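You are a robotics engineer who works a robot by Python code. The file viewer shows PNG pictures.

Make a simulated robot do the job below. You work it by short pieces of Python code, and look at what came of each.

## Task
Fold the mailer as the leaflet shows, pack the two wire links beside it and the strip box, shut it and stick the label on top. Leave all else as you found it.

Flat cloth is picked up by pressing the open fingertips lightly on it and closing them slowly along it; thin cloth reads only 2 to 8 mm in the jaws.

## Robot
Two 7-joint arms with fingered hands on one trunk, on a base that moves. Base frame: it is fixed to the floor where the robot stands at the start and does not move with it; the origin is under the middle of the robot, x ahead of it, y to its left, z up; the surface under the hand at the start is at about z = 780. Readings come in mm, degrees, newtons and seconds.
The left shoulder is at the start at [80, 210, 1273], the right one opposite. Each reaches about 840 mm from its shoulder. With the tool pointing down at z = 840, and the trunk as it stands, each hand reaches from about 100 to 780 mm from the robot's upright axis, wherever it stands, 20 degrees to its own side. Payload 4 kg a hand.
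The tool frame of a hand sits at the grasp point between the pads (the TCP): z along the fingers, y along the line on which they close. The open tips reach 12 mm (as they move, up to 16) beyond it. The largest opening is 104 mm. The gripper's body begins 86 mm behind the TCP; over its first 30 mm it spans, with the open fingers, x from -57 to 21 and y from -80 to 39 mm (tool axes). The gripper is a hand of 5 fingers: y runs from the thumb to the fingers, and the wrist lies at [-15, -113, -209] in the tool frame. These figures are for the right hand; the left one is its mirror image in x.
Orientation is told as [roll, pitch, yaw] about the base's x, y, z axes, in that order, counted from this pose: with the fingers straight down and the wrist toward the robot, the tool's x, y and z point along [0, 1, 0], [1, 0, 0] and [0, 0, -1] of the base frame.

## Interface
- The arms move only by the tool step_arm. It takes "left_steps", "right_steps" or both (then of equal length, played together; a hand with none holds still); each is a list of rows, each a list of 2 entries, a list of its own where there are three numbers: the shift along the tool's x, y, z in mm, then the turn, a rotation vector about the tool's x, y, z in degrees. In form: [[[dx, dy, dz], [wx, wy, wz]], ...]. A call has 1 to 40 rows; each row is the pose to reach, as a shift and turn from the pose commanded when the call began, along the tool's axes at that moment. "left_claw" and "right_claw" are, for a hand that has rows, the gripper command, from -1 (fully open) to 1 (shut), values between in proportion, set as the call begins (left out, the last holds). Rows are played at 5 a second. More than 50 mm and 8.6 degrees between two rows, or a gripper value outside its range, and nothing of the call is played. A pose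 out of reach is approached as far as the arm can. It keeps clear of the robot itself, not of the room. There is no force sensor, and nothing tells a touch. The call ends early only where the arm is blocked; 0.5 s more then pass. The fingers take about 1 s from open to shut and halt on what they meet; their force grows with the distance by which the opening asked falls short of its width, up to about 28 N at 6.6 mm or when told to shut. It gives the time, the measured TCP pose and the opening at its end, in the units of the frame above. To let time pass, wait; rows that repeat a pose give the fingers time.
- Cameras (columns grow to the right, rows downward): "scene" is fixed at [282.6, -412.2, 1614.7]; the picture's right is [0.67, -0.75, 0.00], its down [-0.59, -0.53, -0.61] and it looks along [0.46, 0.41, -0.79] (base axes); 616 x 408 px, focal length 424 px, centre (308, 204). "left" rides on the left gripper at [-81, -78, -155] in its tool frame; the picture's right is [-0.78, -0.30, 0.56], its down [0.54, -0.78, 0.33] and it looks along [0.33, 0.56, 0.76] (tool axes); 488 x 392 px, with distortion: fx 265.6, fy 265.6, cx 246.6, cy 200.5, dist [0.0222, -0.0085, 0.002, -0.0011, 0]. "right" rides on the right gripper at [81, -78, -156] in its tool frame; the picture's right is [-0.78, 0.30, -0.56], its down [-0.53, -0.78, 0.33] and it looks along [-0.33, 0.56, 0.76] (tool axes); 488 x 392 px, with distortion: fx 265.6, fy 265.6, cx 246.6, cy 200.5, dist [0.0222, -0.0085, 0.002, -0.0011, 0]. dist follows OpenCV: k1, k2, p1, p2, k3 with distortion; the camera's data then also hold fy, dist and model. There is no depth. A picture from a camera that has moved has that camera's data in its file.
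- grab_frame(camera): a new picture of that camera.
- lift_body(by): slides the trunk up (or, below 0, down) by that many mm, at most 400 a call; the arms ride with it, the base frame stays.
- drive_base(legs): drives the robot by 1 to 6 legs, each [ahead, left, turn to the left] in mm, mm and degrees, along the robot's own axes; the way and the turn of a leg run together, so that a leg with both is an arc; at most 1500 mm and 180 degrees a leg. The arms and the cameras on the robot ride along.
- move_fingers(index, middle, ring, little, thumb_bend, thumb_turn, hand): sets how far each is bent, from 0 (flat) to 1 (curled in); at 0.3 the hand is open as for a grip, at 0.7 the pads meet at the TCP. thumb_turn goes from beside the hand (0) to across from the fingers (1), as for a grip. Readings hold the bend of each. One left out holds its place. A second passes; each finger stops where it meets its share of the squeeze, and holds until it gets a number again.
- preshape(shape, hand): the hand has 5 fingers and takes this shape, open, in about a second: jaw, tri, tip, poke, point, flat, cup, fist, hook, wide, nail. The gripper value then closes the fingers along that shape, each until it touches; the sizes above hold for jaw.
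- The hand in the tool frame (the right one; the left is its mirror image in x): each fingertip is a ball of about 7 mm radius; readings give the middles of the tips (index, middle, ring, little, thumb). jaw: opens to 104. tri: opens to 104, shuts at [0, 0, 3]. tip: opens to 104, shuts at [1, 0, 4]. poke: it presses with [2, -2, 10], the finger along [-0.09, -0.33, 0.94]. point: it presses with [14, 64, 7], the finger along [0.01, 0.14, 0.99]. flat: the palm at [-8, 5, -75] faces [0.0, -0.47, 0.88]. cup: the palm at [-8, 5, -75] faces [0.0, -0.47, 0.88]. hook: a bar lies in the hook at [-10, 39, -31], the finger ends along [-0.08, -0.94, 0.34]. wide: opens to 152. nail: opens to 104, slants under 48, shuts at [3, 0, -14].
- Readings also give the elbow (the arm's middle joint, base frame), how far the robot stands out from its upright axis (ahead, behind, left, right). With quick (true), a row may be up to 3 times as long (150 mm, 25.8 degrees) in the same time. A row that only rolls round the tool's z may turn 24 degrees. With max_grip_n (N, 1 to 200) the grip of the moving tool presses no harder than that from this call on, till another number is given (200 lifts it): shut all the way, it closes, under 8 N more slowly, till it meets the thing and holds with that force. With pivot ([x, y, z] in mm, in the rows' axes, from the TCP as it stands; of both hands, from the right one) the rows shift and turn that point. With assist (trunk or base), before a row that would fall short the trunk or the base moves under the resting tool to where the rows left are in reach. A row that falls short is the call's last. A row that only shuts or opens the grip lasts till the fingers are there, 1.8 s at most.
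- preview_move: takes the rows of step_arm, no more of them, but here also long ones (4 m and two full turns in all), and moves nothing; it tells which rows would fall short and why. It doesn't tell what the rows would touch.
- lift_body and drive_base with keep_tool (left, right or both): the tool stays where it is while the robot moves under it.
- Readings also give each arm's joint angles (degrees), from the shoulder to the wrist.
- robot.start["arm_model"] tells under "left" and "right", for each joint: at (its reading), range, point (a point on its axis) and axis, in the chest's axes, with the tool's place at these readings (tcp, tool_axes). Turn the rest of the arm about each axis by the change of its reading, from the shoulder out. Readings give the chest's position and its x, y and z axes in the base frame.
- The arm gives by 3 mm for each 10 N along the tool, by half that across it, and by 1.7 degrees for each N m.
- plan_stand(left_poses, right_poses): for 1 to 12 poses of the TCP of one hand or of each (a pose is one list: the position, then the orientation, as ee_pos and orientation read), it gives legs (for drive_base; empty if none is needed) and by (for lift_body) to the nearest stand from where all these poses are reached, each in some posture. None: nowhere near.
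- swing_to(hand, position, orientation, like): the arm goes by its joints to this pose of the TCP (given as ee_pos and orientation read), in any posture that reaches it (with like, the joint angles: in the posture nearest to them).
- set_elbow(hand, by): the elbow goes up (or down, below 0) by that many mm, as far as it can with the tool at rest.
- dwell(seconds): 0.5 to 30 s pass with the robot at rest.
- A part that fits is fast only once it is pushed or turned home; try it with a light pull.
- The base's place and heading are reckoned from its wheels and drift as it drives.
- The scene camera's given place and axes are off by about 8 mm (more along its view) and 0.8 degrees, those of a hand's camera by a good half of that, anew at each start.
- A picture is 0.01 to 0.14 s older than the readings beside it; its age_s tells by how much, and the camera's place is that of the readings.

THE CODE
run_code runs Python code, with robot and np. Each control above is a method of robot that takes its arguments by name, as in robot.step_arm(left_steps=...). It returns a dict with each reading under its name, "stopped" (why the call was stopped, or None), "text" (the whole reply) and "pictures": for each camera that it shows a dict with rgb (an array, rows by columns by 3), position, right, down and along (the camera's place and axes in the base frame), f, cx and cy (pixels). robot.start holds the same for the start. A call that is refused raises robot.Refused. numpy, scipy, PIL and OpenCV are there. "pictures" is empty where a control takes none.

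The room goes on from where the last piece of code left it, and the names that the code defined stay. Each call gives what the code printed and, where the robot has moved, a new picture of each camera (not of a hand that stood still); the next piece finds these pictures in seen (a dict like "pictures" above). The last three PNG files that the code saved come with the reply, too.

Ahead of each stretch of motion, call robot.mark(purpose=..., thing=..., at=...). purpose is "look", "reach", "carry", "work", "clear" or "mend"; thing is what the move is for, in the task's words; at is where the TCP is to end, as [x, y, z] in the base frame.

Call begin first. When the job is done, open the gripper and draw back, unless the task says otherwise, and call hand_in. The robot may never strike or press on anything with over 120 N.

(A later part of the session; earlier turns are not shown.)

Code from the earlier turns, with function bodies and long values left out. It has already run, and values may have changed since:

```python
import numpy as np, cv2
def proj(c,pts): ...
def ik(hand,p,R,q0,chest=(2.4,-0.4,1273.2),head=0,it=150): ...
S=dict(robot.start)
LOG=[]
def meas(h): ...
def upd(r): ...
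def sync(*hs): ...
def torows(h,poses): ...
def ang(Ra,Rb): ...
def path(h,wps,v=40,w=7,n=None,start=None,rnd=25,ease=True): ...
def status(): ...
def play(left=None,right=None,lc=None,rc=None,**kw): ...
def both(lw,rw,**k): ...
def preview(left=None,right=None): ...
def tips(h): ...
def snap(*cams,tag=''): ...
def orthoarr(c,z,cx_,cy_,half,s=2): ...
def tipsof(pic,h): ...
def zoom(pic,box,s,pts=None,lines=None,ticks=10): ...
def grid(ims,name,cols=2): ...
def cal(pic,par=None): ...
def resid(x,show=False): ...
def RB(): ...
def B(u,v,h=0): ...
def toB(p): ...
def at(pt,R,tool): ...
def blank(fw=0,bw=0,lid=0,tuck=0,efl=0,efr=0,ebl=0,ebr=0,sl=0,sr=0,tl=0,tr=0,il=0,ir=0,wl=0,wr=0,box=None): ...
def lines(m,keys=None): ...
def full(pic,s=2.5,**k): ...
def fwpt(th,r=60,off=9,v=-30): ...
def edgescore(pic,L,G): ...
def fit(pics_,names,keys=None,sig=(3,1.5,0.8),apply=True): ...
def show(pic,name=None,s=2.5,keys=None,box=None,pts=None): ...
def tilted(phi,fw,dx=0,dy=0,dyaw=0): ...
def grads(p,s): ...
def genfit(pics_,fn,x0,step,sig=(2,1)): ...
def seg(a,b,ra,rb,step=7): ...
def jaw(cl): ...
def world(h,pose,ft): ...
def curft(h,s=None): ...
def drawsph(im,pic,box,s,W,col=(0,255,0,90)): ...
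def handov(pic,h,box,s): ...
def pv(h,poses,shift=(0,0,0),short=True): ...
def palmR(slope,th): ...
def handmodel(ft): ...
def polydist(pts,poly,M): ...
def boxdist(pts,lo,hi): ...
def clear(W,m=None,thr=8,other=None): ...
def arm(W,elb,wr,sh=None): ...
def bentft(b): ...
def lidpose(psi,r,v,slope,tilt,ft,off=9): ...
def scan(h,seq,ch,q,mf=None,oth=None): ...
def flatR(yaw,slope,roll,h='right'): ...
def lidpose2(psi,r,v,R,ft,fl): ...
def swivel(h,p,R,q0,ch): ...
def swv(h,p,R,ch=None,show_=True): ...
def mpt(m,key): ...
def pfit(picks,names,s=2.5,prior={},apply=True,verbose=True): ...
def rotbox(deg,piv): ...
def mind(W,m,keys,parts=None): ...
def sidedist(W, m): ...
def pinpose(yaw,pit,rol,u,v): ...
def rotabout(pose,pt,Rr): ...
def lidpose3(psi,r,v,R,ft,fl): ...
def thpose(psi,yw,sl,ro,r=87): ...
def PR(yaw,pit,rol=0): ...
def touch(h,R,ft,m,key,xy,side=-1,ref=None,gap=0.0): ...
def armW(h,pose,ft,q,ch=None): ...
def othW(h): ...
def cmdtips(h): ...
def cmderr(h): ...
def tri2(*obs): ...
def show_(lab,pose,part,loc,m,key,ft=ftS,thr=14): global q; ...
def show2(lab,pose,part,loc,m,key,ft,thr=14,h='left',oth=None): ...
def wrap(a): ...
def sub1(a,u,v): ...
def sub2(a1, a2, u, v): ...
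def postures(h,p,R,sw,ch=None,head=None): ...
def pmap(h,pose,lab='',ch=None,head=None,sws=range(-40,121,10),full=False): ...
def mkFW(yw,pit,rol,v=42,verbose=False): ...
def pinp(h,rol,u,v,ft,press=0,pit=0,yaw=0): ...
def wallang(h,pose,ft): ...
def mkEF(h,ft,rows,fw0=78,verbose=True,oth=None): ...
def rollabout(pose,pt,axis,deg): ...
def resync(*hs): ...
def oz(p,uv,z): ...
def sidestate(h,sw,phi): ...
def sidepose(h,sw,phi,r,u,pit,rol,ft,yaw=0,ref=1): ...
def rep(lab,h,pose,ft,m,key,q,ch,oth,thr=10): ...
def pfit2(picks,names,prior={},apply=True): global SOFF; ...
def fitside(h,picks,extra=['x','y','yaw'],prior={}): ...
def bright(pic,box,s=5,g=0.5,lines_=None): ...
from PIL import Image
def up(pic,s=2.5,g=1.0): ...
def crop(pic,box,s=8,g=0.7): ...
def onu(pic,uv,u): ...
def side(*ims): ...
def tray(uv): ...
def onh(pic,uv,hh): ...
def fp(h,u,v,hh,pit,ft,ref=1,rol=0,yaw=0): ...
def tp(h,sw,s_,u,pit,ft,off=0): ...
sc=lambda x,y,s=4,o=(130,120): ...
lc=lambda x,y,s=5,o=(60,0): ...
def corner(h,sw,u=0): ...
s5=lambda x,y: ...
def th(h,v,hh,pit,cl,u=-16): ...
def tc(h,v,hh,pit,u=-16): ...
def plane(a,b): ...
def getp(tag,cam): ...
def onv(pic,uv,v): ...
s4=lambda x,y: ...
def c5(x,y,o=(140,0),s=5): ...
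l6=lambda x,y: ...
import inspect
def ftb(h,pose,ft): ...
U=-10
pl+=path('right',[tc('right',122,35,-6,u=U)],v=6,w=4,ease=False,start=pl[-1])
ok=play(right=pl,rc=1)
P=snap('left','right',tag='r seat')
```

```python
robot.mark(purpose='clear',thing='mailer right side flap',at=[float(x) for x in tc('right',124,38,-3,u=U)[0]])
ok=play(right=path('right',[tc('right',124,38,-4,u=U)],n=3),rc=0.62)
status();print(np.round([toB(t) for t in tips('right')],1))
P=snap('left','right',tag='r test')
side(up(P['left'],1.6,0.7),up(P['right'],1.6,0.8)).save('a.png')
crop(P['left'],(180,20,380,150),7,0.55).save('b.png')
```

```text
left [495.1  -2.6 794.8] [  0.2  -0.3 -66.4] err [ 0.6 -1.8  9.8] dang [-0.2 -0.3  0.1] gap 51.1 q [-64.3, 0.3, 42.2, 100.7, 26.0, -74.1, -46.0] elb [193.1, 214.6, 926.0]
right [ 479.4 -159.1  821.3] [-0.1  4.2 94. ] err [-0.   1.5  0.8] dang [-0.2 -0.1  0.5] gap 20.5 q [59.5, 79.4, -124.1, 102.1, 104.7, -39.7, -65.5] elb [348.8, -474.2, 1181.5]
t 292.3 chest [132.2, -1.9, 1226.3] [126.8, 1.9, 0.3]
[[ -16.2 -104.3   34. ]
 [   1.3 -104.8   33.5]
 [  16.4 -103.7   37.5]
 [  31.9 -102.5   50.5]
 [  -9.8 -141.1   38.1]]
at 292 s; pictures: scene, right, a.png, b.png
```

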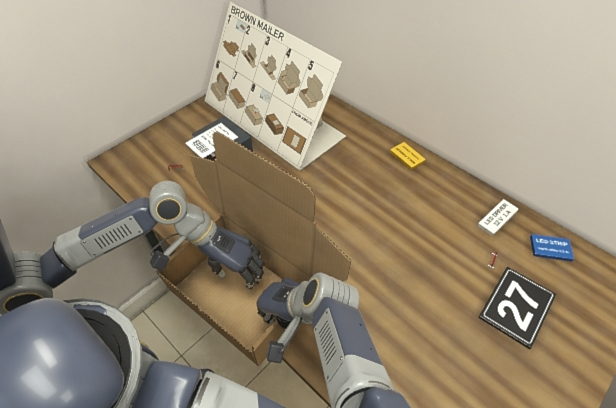

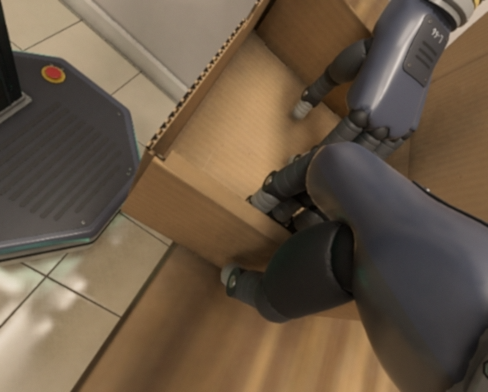

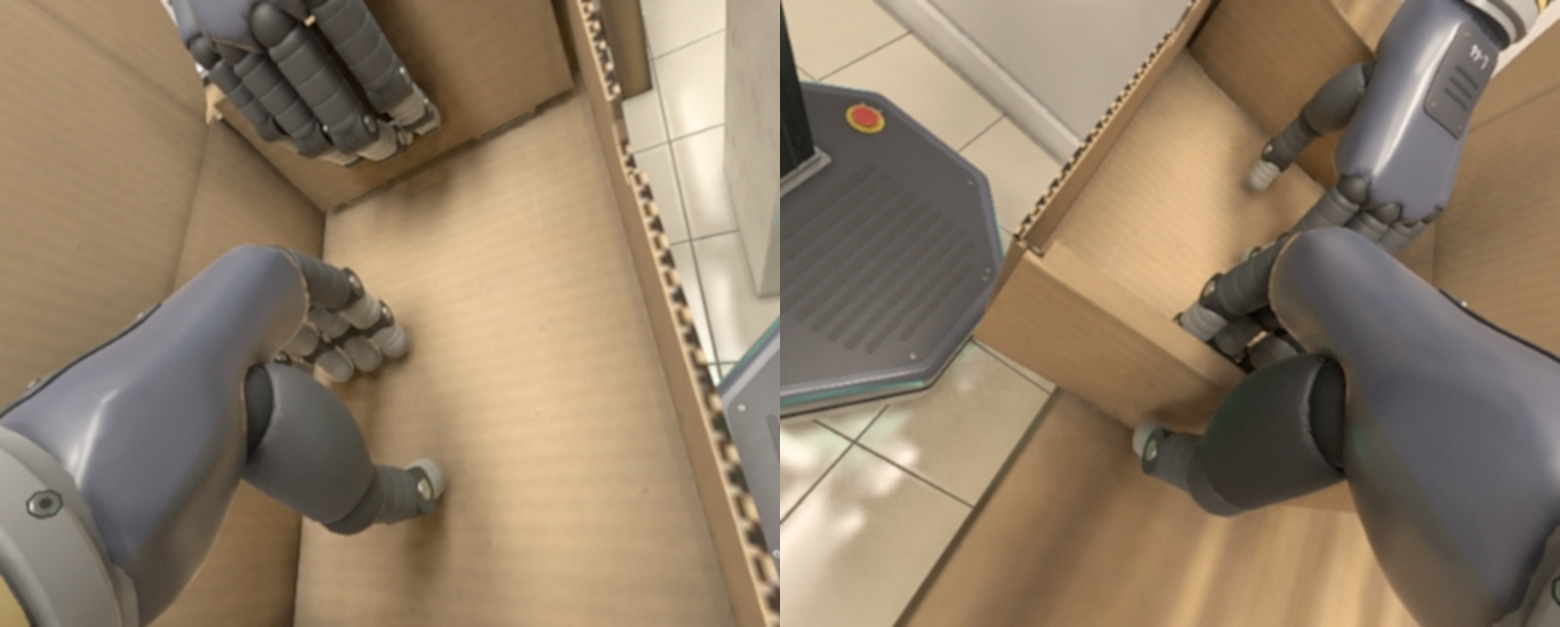

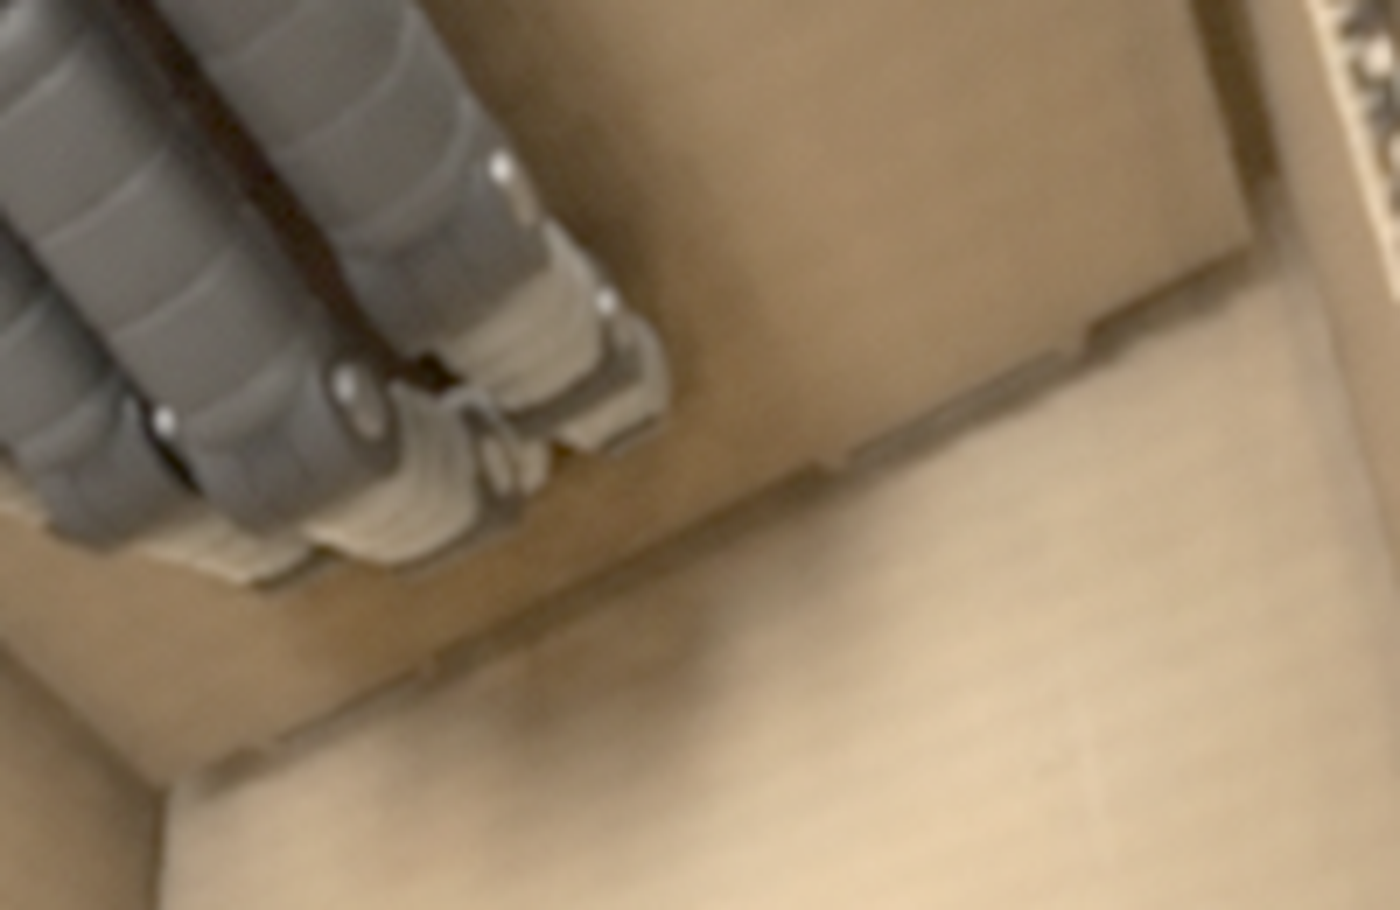

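```python
ims=[crop(getp(t,'left'),(110,35,160,95),9,0.6) for t in ('r roll2','r seat','r test')]
side(*ims).save('a.png')
def cr(t):
    pic=getp(t,'right'); uv=proj(cal(pic),B(-83,-129,90)); u,v=int(uv[0]),int(uv[1])
    return crop(pic,(u-25,v-30,u+35,v+30),8,0.8)
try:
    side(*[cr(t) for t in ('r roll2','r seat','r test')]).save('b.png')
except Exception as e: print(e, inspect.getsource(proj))
print([(i,p['tag'],p['cam']) for i,p in enumerate(LOG)][-110:])
```

```text
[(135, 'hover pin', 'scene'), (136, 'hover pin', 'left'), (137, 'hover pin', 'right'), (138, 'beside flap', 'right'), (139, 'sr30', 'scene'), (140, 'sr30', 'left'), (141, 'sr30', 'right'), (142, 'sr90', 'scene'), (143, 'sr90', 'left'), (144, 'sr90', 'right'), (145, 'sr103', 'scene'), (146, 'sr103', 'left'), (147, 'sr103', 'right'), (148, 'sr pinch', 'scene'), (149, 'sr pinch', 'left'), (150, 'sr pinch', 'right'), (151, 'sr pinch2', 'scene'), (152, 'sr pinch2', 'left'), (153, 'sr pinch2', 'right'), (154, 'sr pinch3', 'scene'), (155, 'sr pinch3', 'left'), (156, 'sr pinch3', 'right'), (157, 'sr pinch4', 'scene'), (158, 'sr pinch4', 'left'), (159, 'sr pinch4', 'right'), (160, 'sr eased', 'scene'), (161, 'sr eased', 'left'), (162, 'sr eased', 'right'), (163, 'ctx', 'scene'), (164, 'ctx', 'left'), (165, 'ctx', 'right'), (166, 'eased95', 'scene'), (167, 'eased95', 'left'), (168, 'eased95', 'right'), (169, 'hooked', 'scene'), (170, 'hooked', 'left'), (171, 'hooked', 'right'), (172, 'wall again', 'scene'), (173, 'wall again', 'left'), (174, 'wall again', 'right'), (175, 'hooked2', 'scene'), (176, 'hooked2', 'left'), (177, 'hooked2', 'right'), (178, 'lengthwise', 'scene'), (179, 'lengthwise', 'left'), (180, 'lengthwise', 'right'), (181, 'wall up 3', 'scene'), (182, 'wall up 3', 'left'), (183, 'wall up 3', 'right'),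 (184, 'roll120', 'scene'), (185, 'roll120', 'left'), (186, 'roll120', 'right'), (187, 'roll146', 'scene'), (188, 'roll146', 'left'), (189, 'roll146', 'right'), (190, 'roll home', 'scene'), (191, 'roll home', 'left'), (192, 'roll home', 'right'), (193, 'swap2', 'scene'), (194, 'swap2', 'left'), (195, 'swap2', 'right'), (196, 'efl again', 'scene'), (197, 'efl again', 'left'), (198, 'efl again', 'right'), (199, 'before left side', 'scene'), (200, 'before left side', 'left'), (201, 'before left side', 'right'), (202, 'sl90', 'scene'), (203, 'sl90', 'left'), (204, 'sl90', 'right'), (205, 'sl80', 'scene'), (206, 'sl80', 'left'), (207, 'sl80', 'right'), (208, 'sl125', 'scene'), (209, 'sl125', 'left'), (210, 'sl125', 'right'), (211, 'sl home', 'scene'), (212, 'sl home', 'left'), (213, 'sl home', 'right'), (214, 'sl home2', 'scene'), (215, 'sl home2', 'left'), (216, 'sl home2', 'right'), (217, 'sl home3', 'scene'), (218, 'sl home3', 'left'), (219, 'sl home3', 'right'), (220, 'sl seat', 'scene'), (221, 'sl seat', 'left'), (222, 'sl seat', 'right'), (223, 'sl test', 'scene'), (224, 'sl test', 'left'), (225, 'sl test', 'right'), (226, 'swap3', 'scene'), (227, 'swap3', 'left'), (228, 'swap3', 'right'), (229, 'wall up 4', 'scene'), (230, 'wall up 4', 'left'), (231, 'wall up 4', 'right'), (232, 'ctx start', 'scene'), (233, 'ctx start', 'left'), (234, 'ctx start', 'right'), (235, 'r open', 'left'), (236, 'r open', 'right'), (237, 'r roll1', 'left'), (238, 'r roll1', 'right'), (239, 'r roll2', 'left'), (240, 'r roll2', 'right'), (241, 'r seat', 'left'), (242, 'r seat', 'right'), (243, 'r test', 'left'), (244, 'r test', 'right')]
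at 292 s; pictures: a.png, b.png
```

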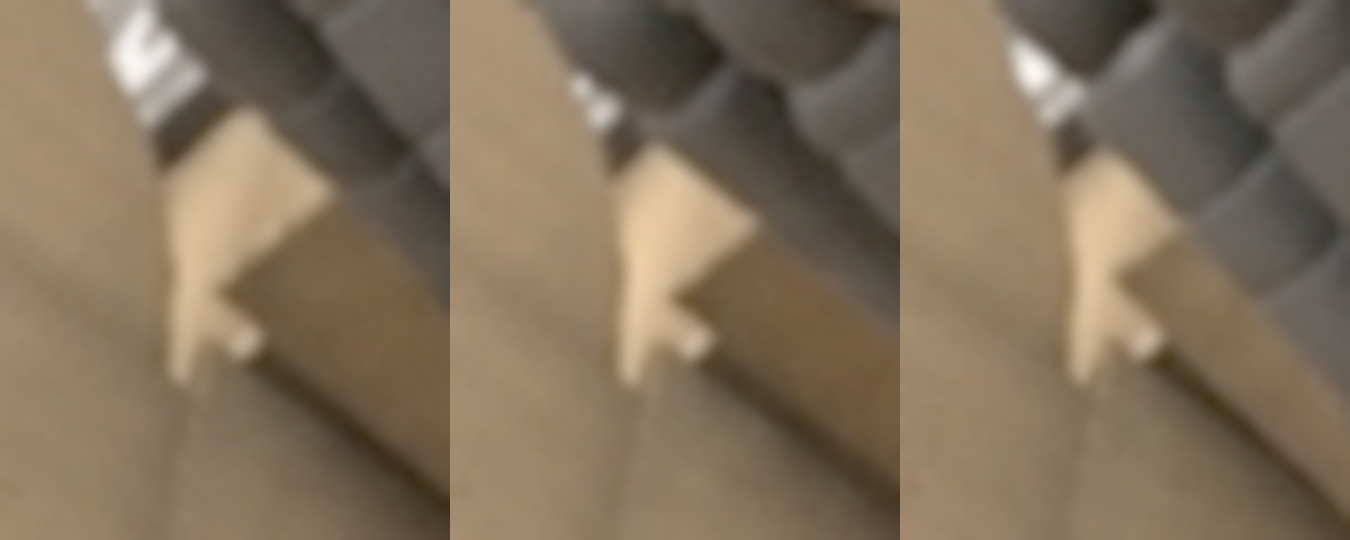

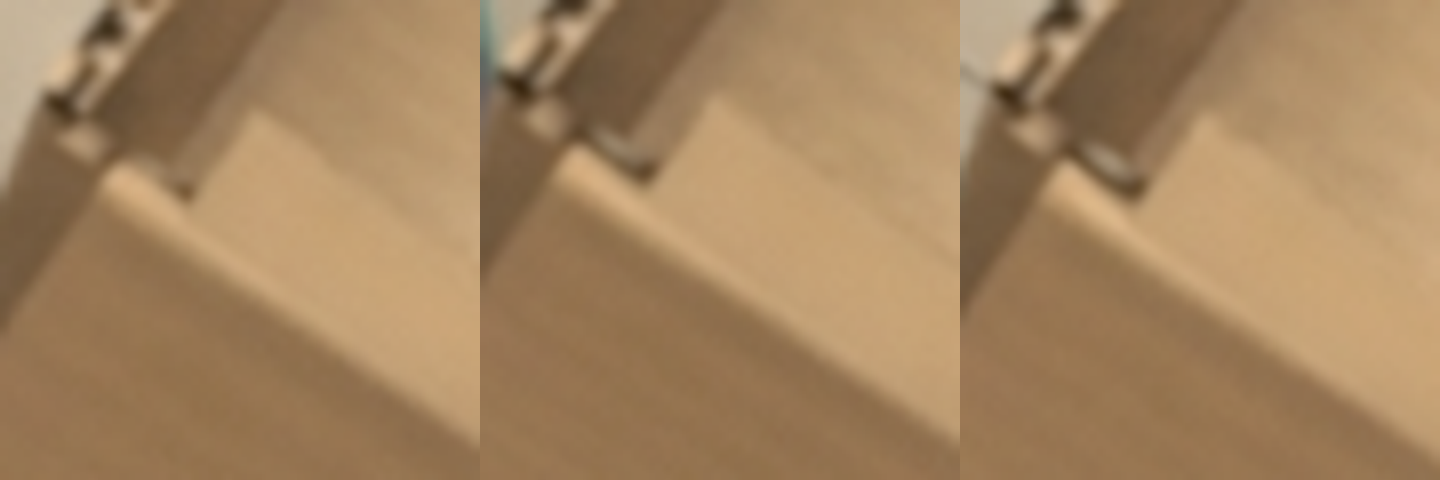

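```python
for t in ('sl home','sl home2','sl home3','sl seat','sl test'):
    s=getp(t,'right')['S']
    print(t,s['left_ee_pos'],s['left_orientation'],s.get('left_opening',s.get('left_gap')),np.array(s['left_fingertips'])[[0,1,4]].tolist())
for t in ('r roll2','r seat','r test'):
    s=getp(t,'right')['S']
    print(t,s['right_ee_pos'],s['right_orientation'],np.array(s['right_fingertips'])[[0,1,4]].tolist())
print([k for k in S.keys()])
side(*[crop(getp(t,'right'),(100,0,390,170),3,0.6) for t in ('sl home3','sl seat')]).save('a.png')
crop(getp('sl test','right'),(100,0,390,170),5,0.6).save('b.png')
```

```text
sl home [466.3, 87.6, 824.7] [0.5, 0.1, -86.6] None [[-5.3, 17.0, 2.7], [10.2, 18.2, 2.1], [0.9, -13.7, 0.8]]
sl home2 [467.6, 91.0, 825.7] [0.2, -16.7, -86.8] None [[-6.1, 12.8, 2.8], [10.9, 15.2, 1.1], [-0.4, -9.6, -1.0]]
sl home3 [466.8, 92.7, 826.4] [0.0, -24.1, -87.3] None [[-7.6, 10.2, 3.0], [10.9, 12.2, 2.6], [-0.2, -9.0, 1.9]]
sl seat [465.2, 90.2, 823.6] [0.5, 5.2, -86.5] None [[-2.6, 9.0, 2.6], [11.2, 9.7, 0.3], [1.3, -9.2, 0.7]]
sl test [465.9, 91.0, 819.4] [0.4, 5.0, -86.6] None [[-5.8, 16.9, 3.8], [10.8, 17.3, 4.4], [-0.2, -17.5, 2.8]]
r roll2 [476.7, -158.9, 823.3] [-0.2, -0.1, 93.7] [[3.9, 7.5, 2.9], [-10.9, 8.3, 3.7], [0.1, -12.3, 0.6]]
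r seat [476.4, -158.2, 821.2] [-0.3, 6.1, 93.8] [[3.7, 4.7, 1.5], [-13.4, 5.6, 2.2], [-1.0, -12.7, 0.8]]
r test [479.4, -159.1, 821.3] [-0.1, 4.2, 94.0] [[6.2, 18.5, 3.4], [-11.3, 17.9, 4.0], [0.0, -18.5, 2.1]]
['stopped', 'text', 'clock', 'left_ee_pos', 'left_orientation', 'left_finger_gap', 'left_shape', 'left_bend', 'left_fingertips', 'left_joint angles', 'left_elbow', 'right_ee_pos', 'right_orientation', 'right_finger_gap', 'right_shape', 'right_bend', 'right_fingertips', 'right_joint angles', 'right_elbow', 'trunk travel left (down, up)', 'robot x, y, heading', 'stands out', 'chest position', 'chest axes', 'pictures', 'arm_model', "left joints allow a turn about the tool's z of", "right joints allow a turn about the tool's z of"]
at 292 s; pictures: a.png, b.png
```

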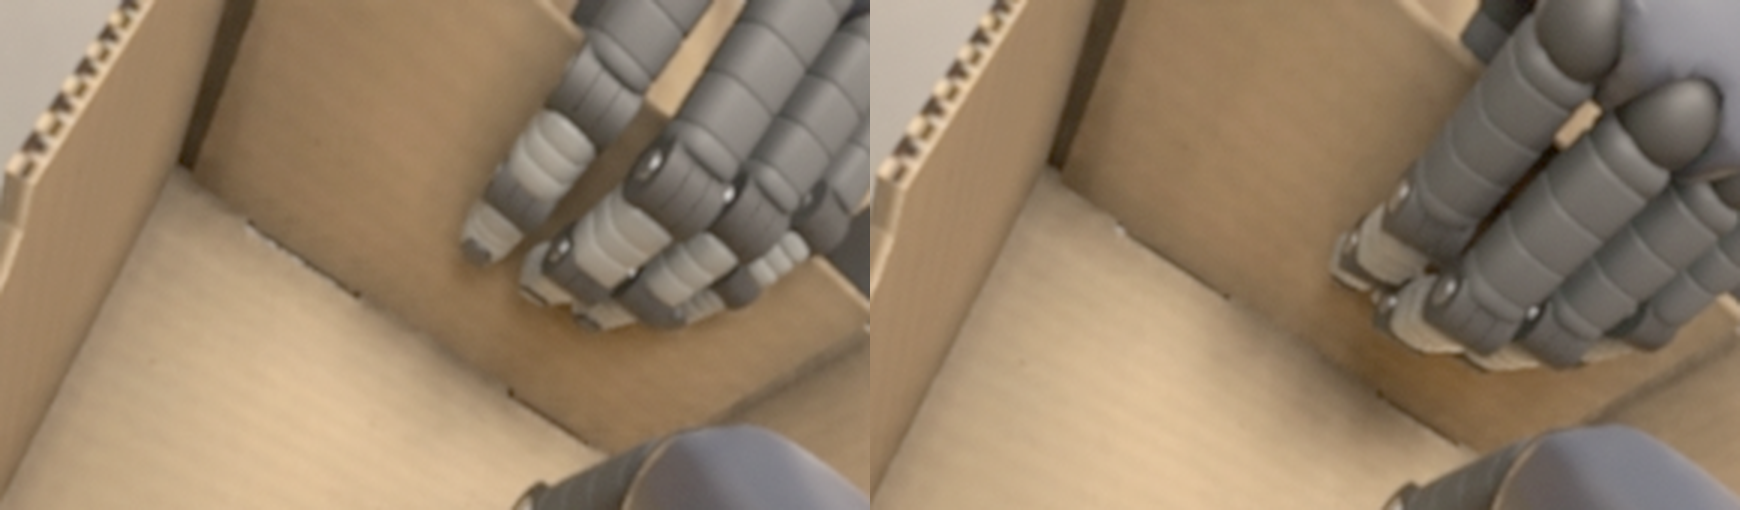

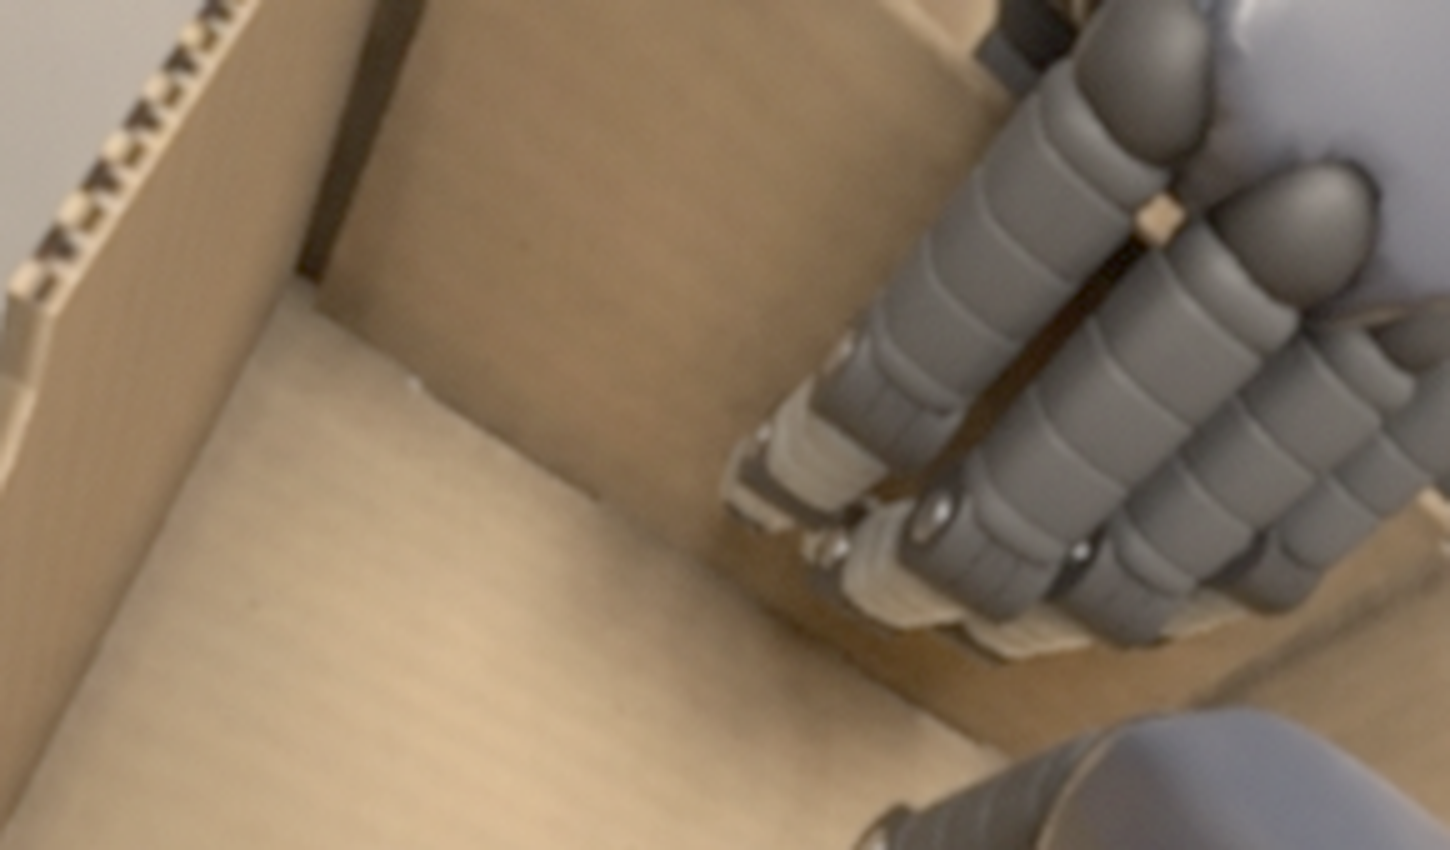

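```python
robot.mark(purpose='mend',thing='mailer right side flap tabs into slots',at=[float(x) for x in tc('right',123,22,5,u=-8)[0]])
U=-10
ok=play(right=path('right',[tc('right',123,28,5,u=U)],v=5,w=4))
status()
if ok: ok=play(right=path('right',[tc('right',123,27,5,u=U)],n=3),rc=1,max_grip_n=200)
status();print(np.round([toB(t) for t in tips('right')],1))
P=snap('left','right',tag='r low')
side(up(P['left'],1.6,0.7),up(P['right'],1.6,0.8)).save('a.png')
crop(P['left'],(120,10,380,150),6,0.55).save('b.png')
```

```text
left [495.1  -2.6 794.8] [  0.2  -0.3 -66.4] err [ 0.6 -1.8  9.8] dang [-0.2 -0.3  0.1] gap 51.1 q [-64.3, 0.3, 42.2, 100.6, 26.0, -74.0, -46.0] elb [192.3, 216.6, 927.9]
right [ 477.5 -159.   809.1] [-0.1 -4.9 93.9] err [-1.8  0.6 -1.4] dang [-0.1 -0.1  0.4] gap 19.1 q [66.8, 71.6, -122.3, 96.6, 113.6, -44.6, -82.5] elb [310.9, -480.6, 1142.2]
t 293.5 chest [132.1, -2.0, 1226.7] [126.8, 1.9, 0.3]
left [495.3  -3.2 794.8] [  0.2  -0.2 -66.4] err [ 0.8 -2.4  9.8] dang [-0.1 -0.3  0.1] gap 51.1 q [-64.3, 0.2, 42.2, 100.7, 26.0, -74.0, -46.0] elb [192.3, 216.6, 927.9]
right [ 478.  -164.5  808.3] [-0.2 -4.4 93.8] err [-1.3 -4.9 -1.2] dang [-0.6 -0.2  0.2] gap 9.5 q [66.9, 71.6, -122.4, 96.3, 113.3, -44.7, -82.7] elb [310.2, -481.5, 1144.1]
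t 295.0 chest [132.7, -3.2, 1226.9] [126.8, 1.8, 0.3]
[[ -16.7 -117.9   24. ]
 [  -0.1 -118.4   25.1]
 [  14.6 -117.1   27.8]
 [  29.7 -116.8   39. ]
 [ -12.4 -135.6   24.8]]
at 295 s; pictures: scene, right, a.png, b.png
```

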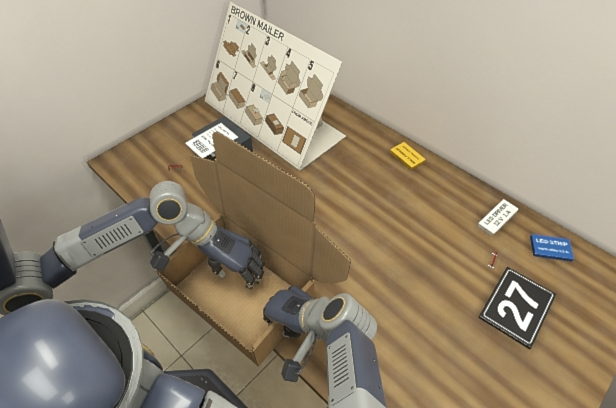

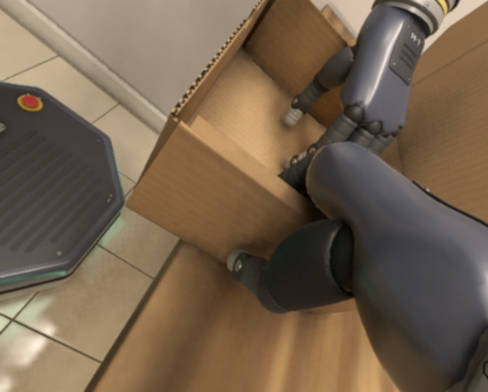

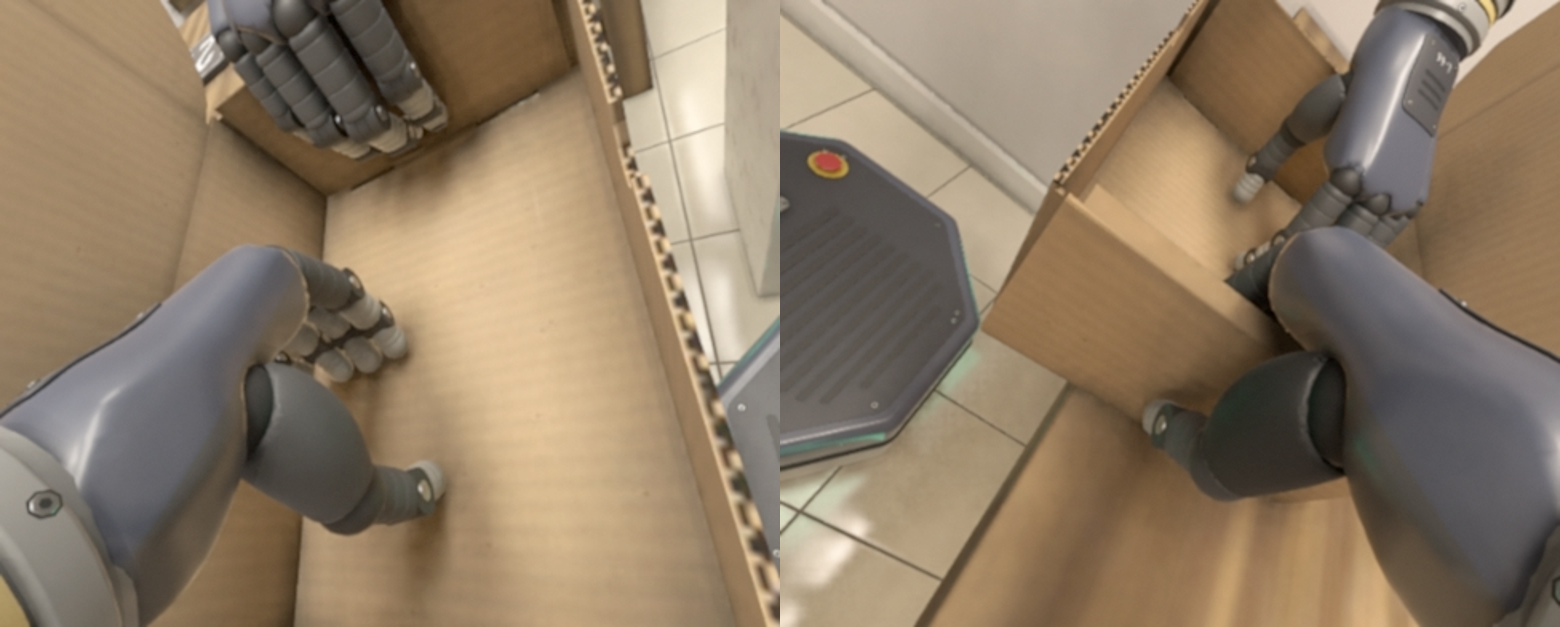

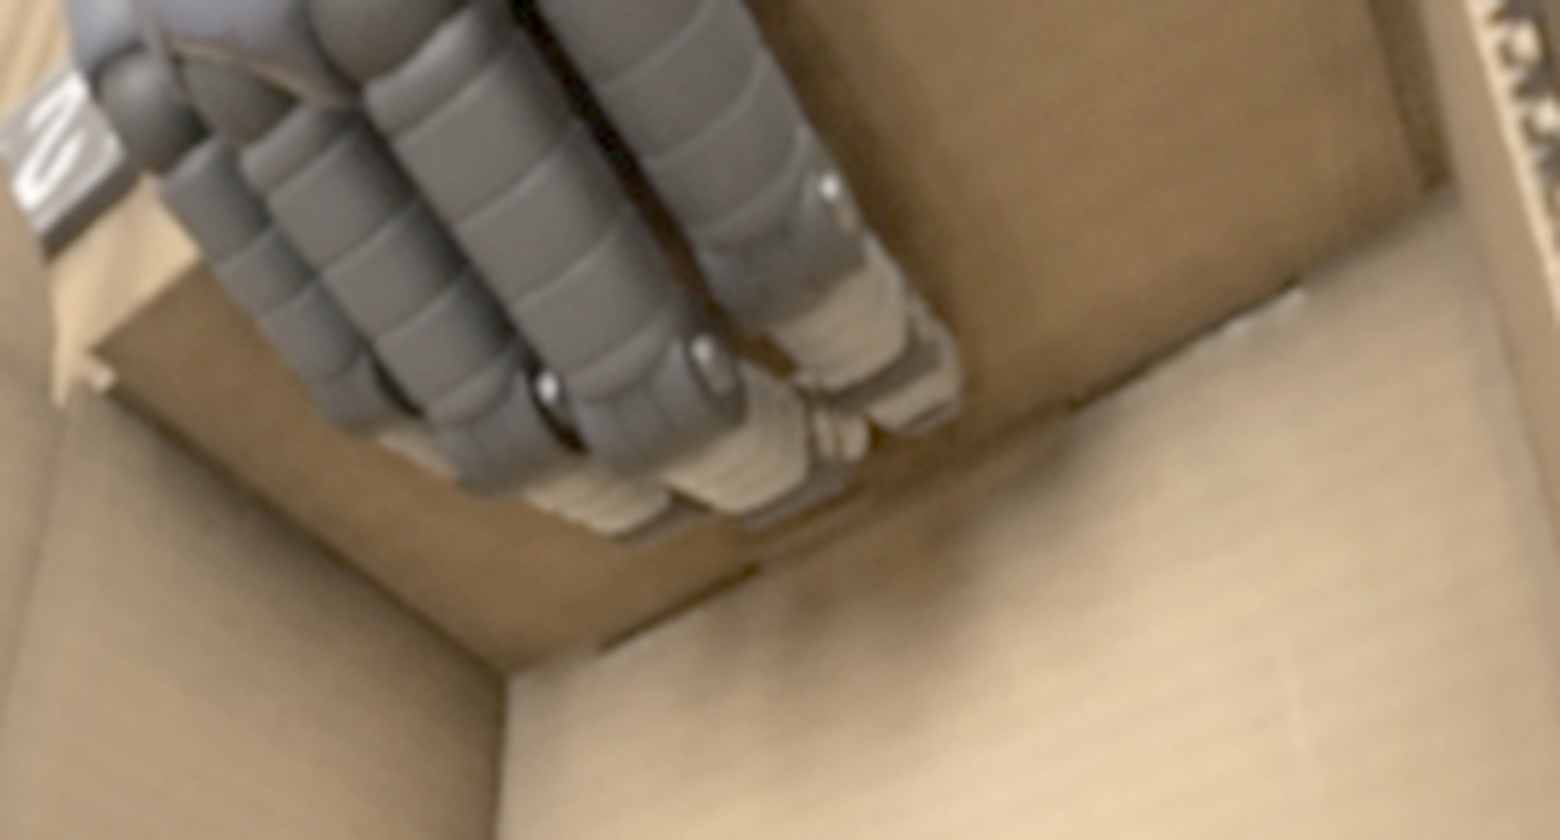

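```python
ok=play(right=path('right',[tc('right',126,13,3,u=U)],v=4,w=4),rc=1,max_grip_n=18)
status();print(np.round([toB(t) for t in tips('right')],1))
P=snap('left','right',tag='r press1')
side(up(P['left'],1.6,0.7),up(P['right'],1.6,0.8)).save('a.png')
crop(P['left'],(120,10,380,150),6,0.55).save('b.png')
```

```text
left [494.9  -2.7 794.8] [  0.5  -0.3 -66.3] err [ 0.4 -1.9  9.8] dang [-0.1 -0.6  0.2] gap 51.0 q [-64.3, 0.3, 42.2, 100.5, 25.9, -73.8, -46.0] elb [192.3, 216.6, 927.9]
right [ 478.2 -163.3  803.2] [-0.4 -3.2 93.5] err [-1.3 -0.7  7.7] dang [ 0.2 -0.4 -0.1] gap 11.6 q [66.1, 71.6, -123.1, 96.0, 111.6, -43.5, -81.1] elb [313.8, -479.5, 1140.4]
t 296.4 chest [130.6, -2.5, 1226.3] [126.8, 1.9, 0.3]
[[ -16.3 -116.7   18.7]
 [  -0.  -115.    19.4]
 [  15.7 -115.6   20.9]
 [  30.  -115.6   33.8]
 [ -12.2 -134.5   19.9]]
at 296 s; pictures: scene, right, a.png, b.png
```

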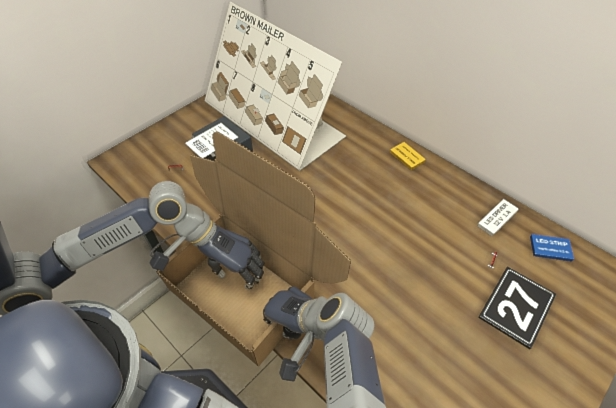

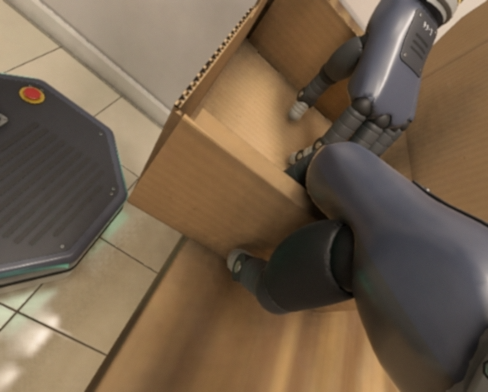

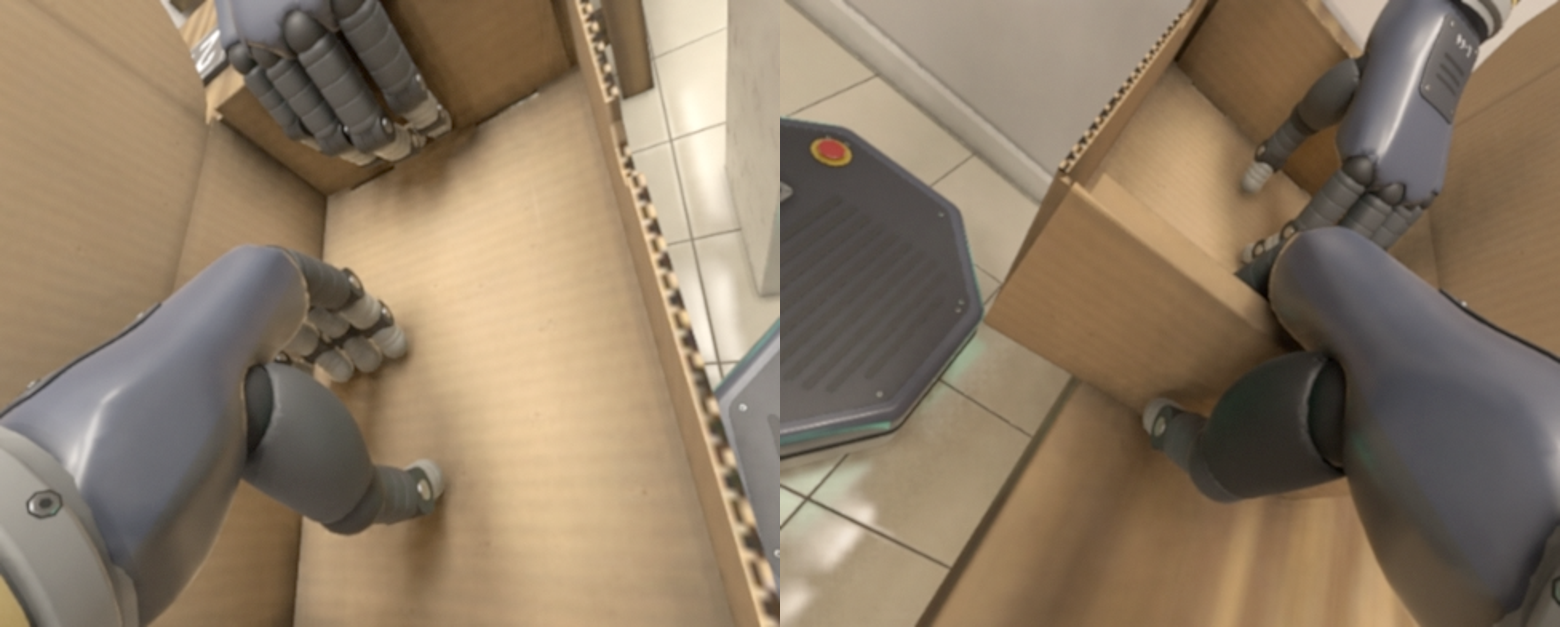

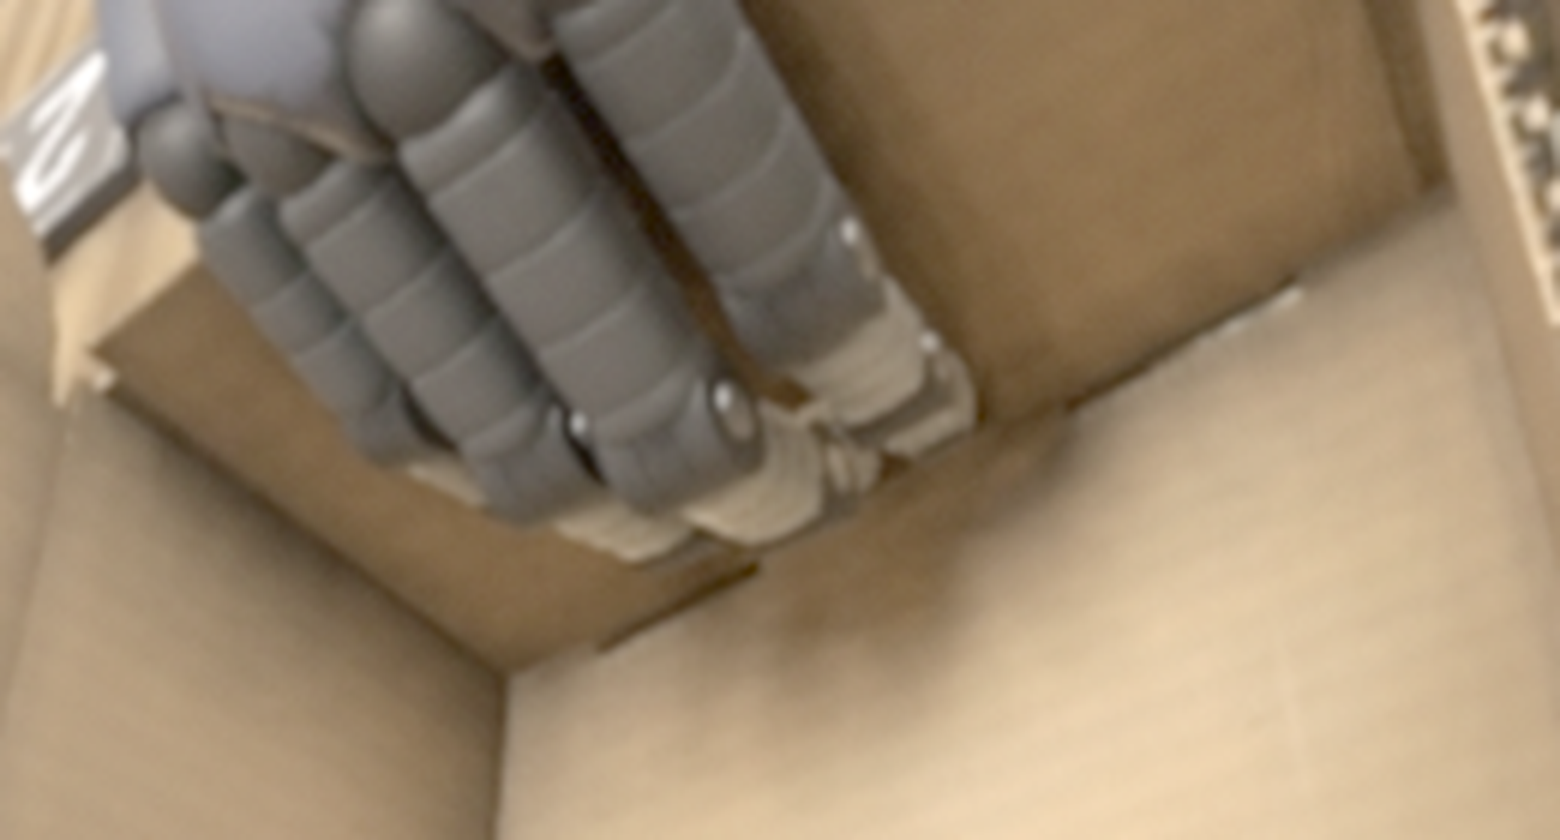

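```python
def enh(pic,box,s=12,lo=None,hi=None):
    a=pic['rgb'][box[1]:box[3],box[0]:box[2]].astype(float)
    lo=np.percentile(a,1) if lo is None else lo; hi=np.percentile(a,99.5) if hi is None else hi
    a=np.clip((a-lo)/(hi-lo),0,1)**0.8*255
    im=Image.fromarray(a.astype(np.uint8)); return im.resize((im.width*s,im.height*s),Image.BICUBIC)
def stack(*ims):
    W=max(i.width for i in ims);H=sum(i.height for i in ims);o=Image.new('RGB',(W,H));y=0
    for i in ims: o.paste(i,(0,y));y+=i.height
    return o
def avgsnap(cam,n=8,tag=''):
    ps=[robot.grab_frame(camera=cam)['pictures'][cam] for _ in range(n)]
    pic=dict(ps[0]); pic['rgb']=np.mean([p['rgb'] for p in ps],0).round().astype(np.uint8); pic['cam']=cam; pic['tag']=tag
    pic['S']={k:v for k,v in S.items() if k not in('pictures','arm_model','text')}; LOG.append(pic); return pic
bx=(285,35,375,90)
T=['r open','r roll2','r test','r press1']
ims=[enh(getp(t,'left'),bx,9) for t in T]
stack(side(ims[0],ims[1]),side(ims[2],ims[3])).save('a.png')
bx=(190,90,280,145)
ims=[enh(getp(t,'left'),bx,9) for t in T]
stack(side(ims[0],ims[1]),side(ims[2],ims[3])).save('b.png')
for t in T: print(t,getp(t,'left')['position'])
```

```text
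r open [390.5  35.2 950.5]
r roll2 [390.8  35.1 950.4]
r test [391.2  37.3 949.6]
r press1 [390.5  35.8 949.9]
at 296 s; pictures: a.png, b.png
```

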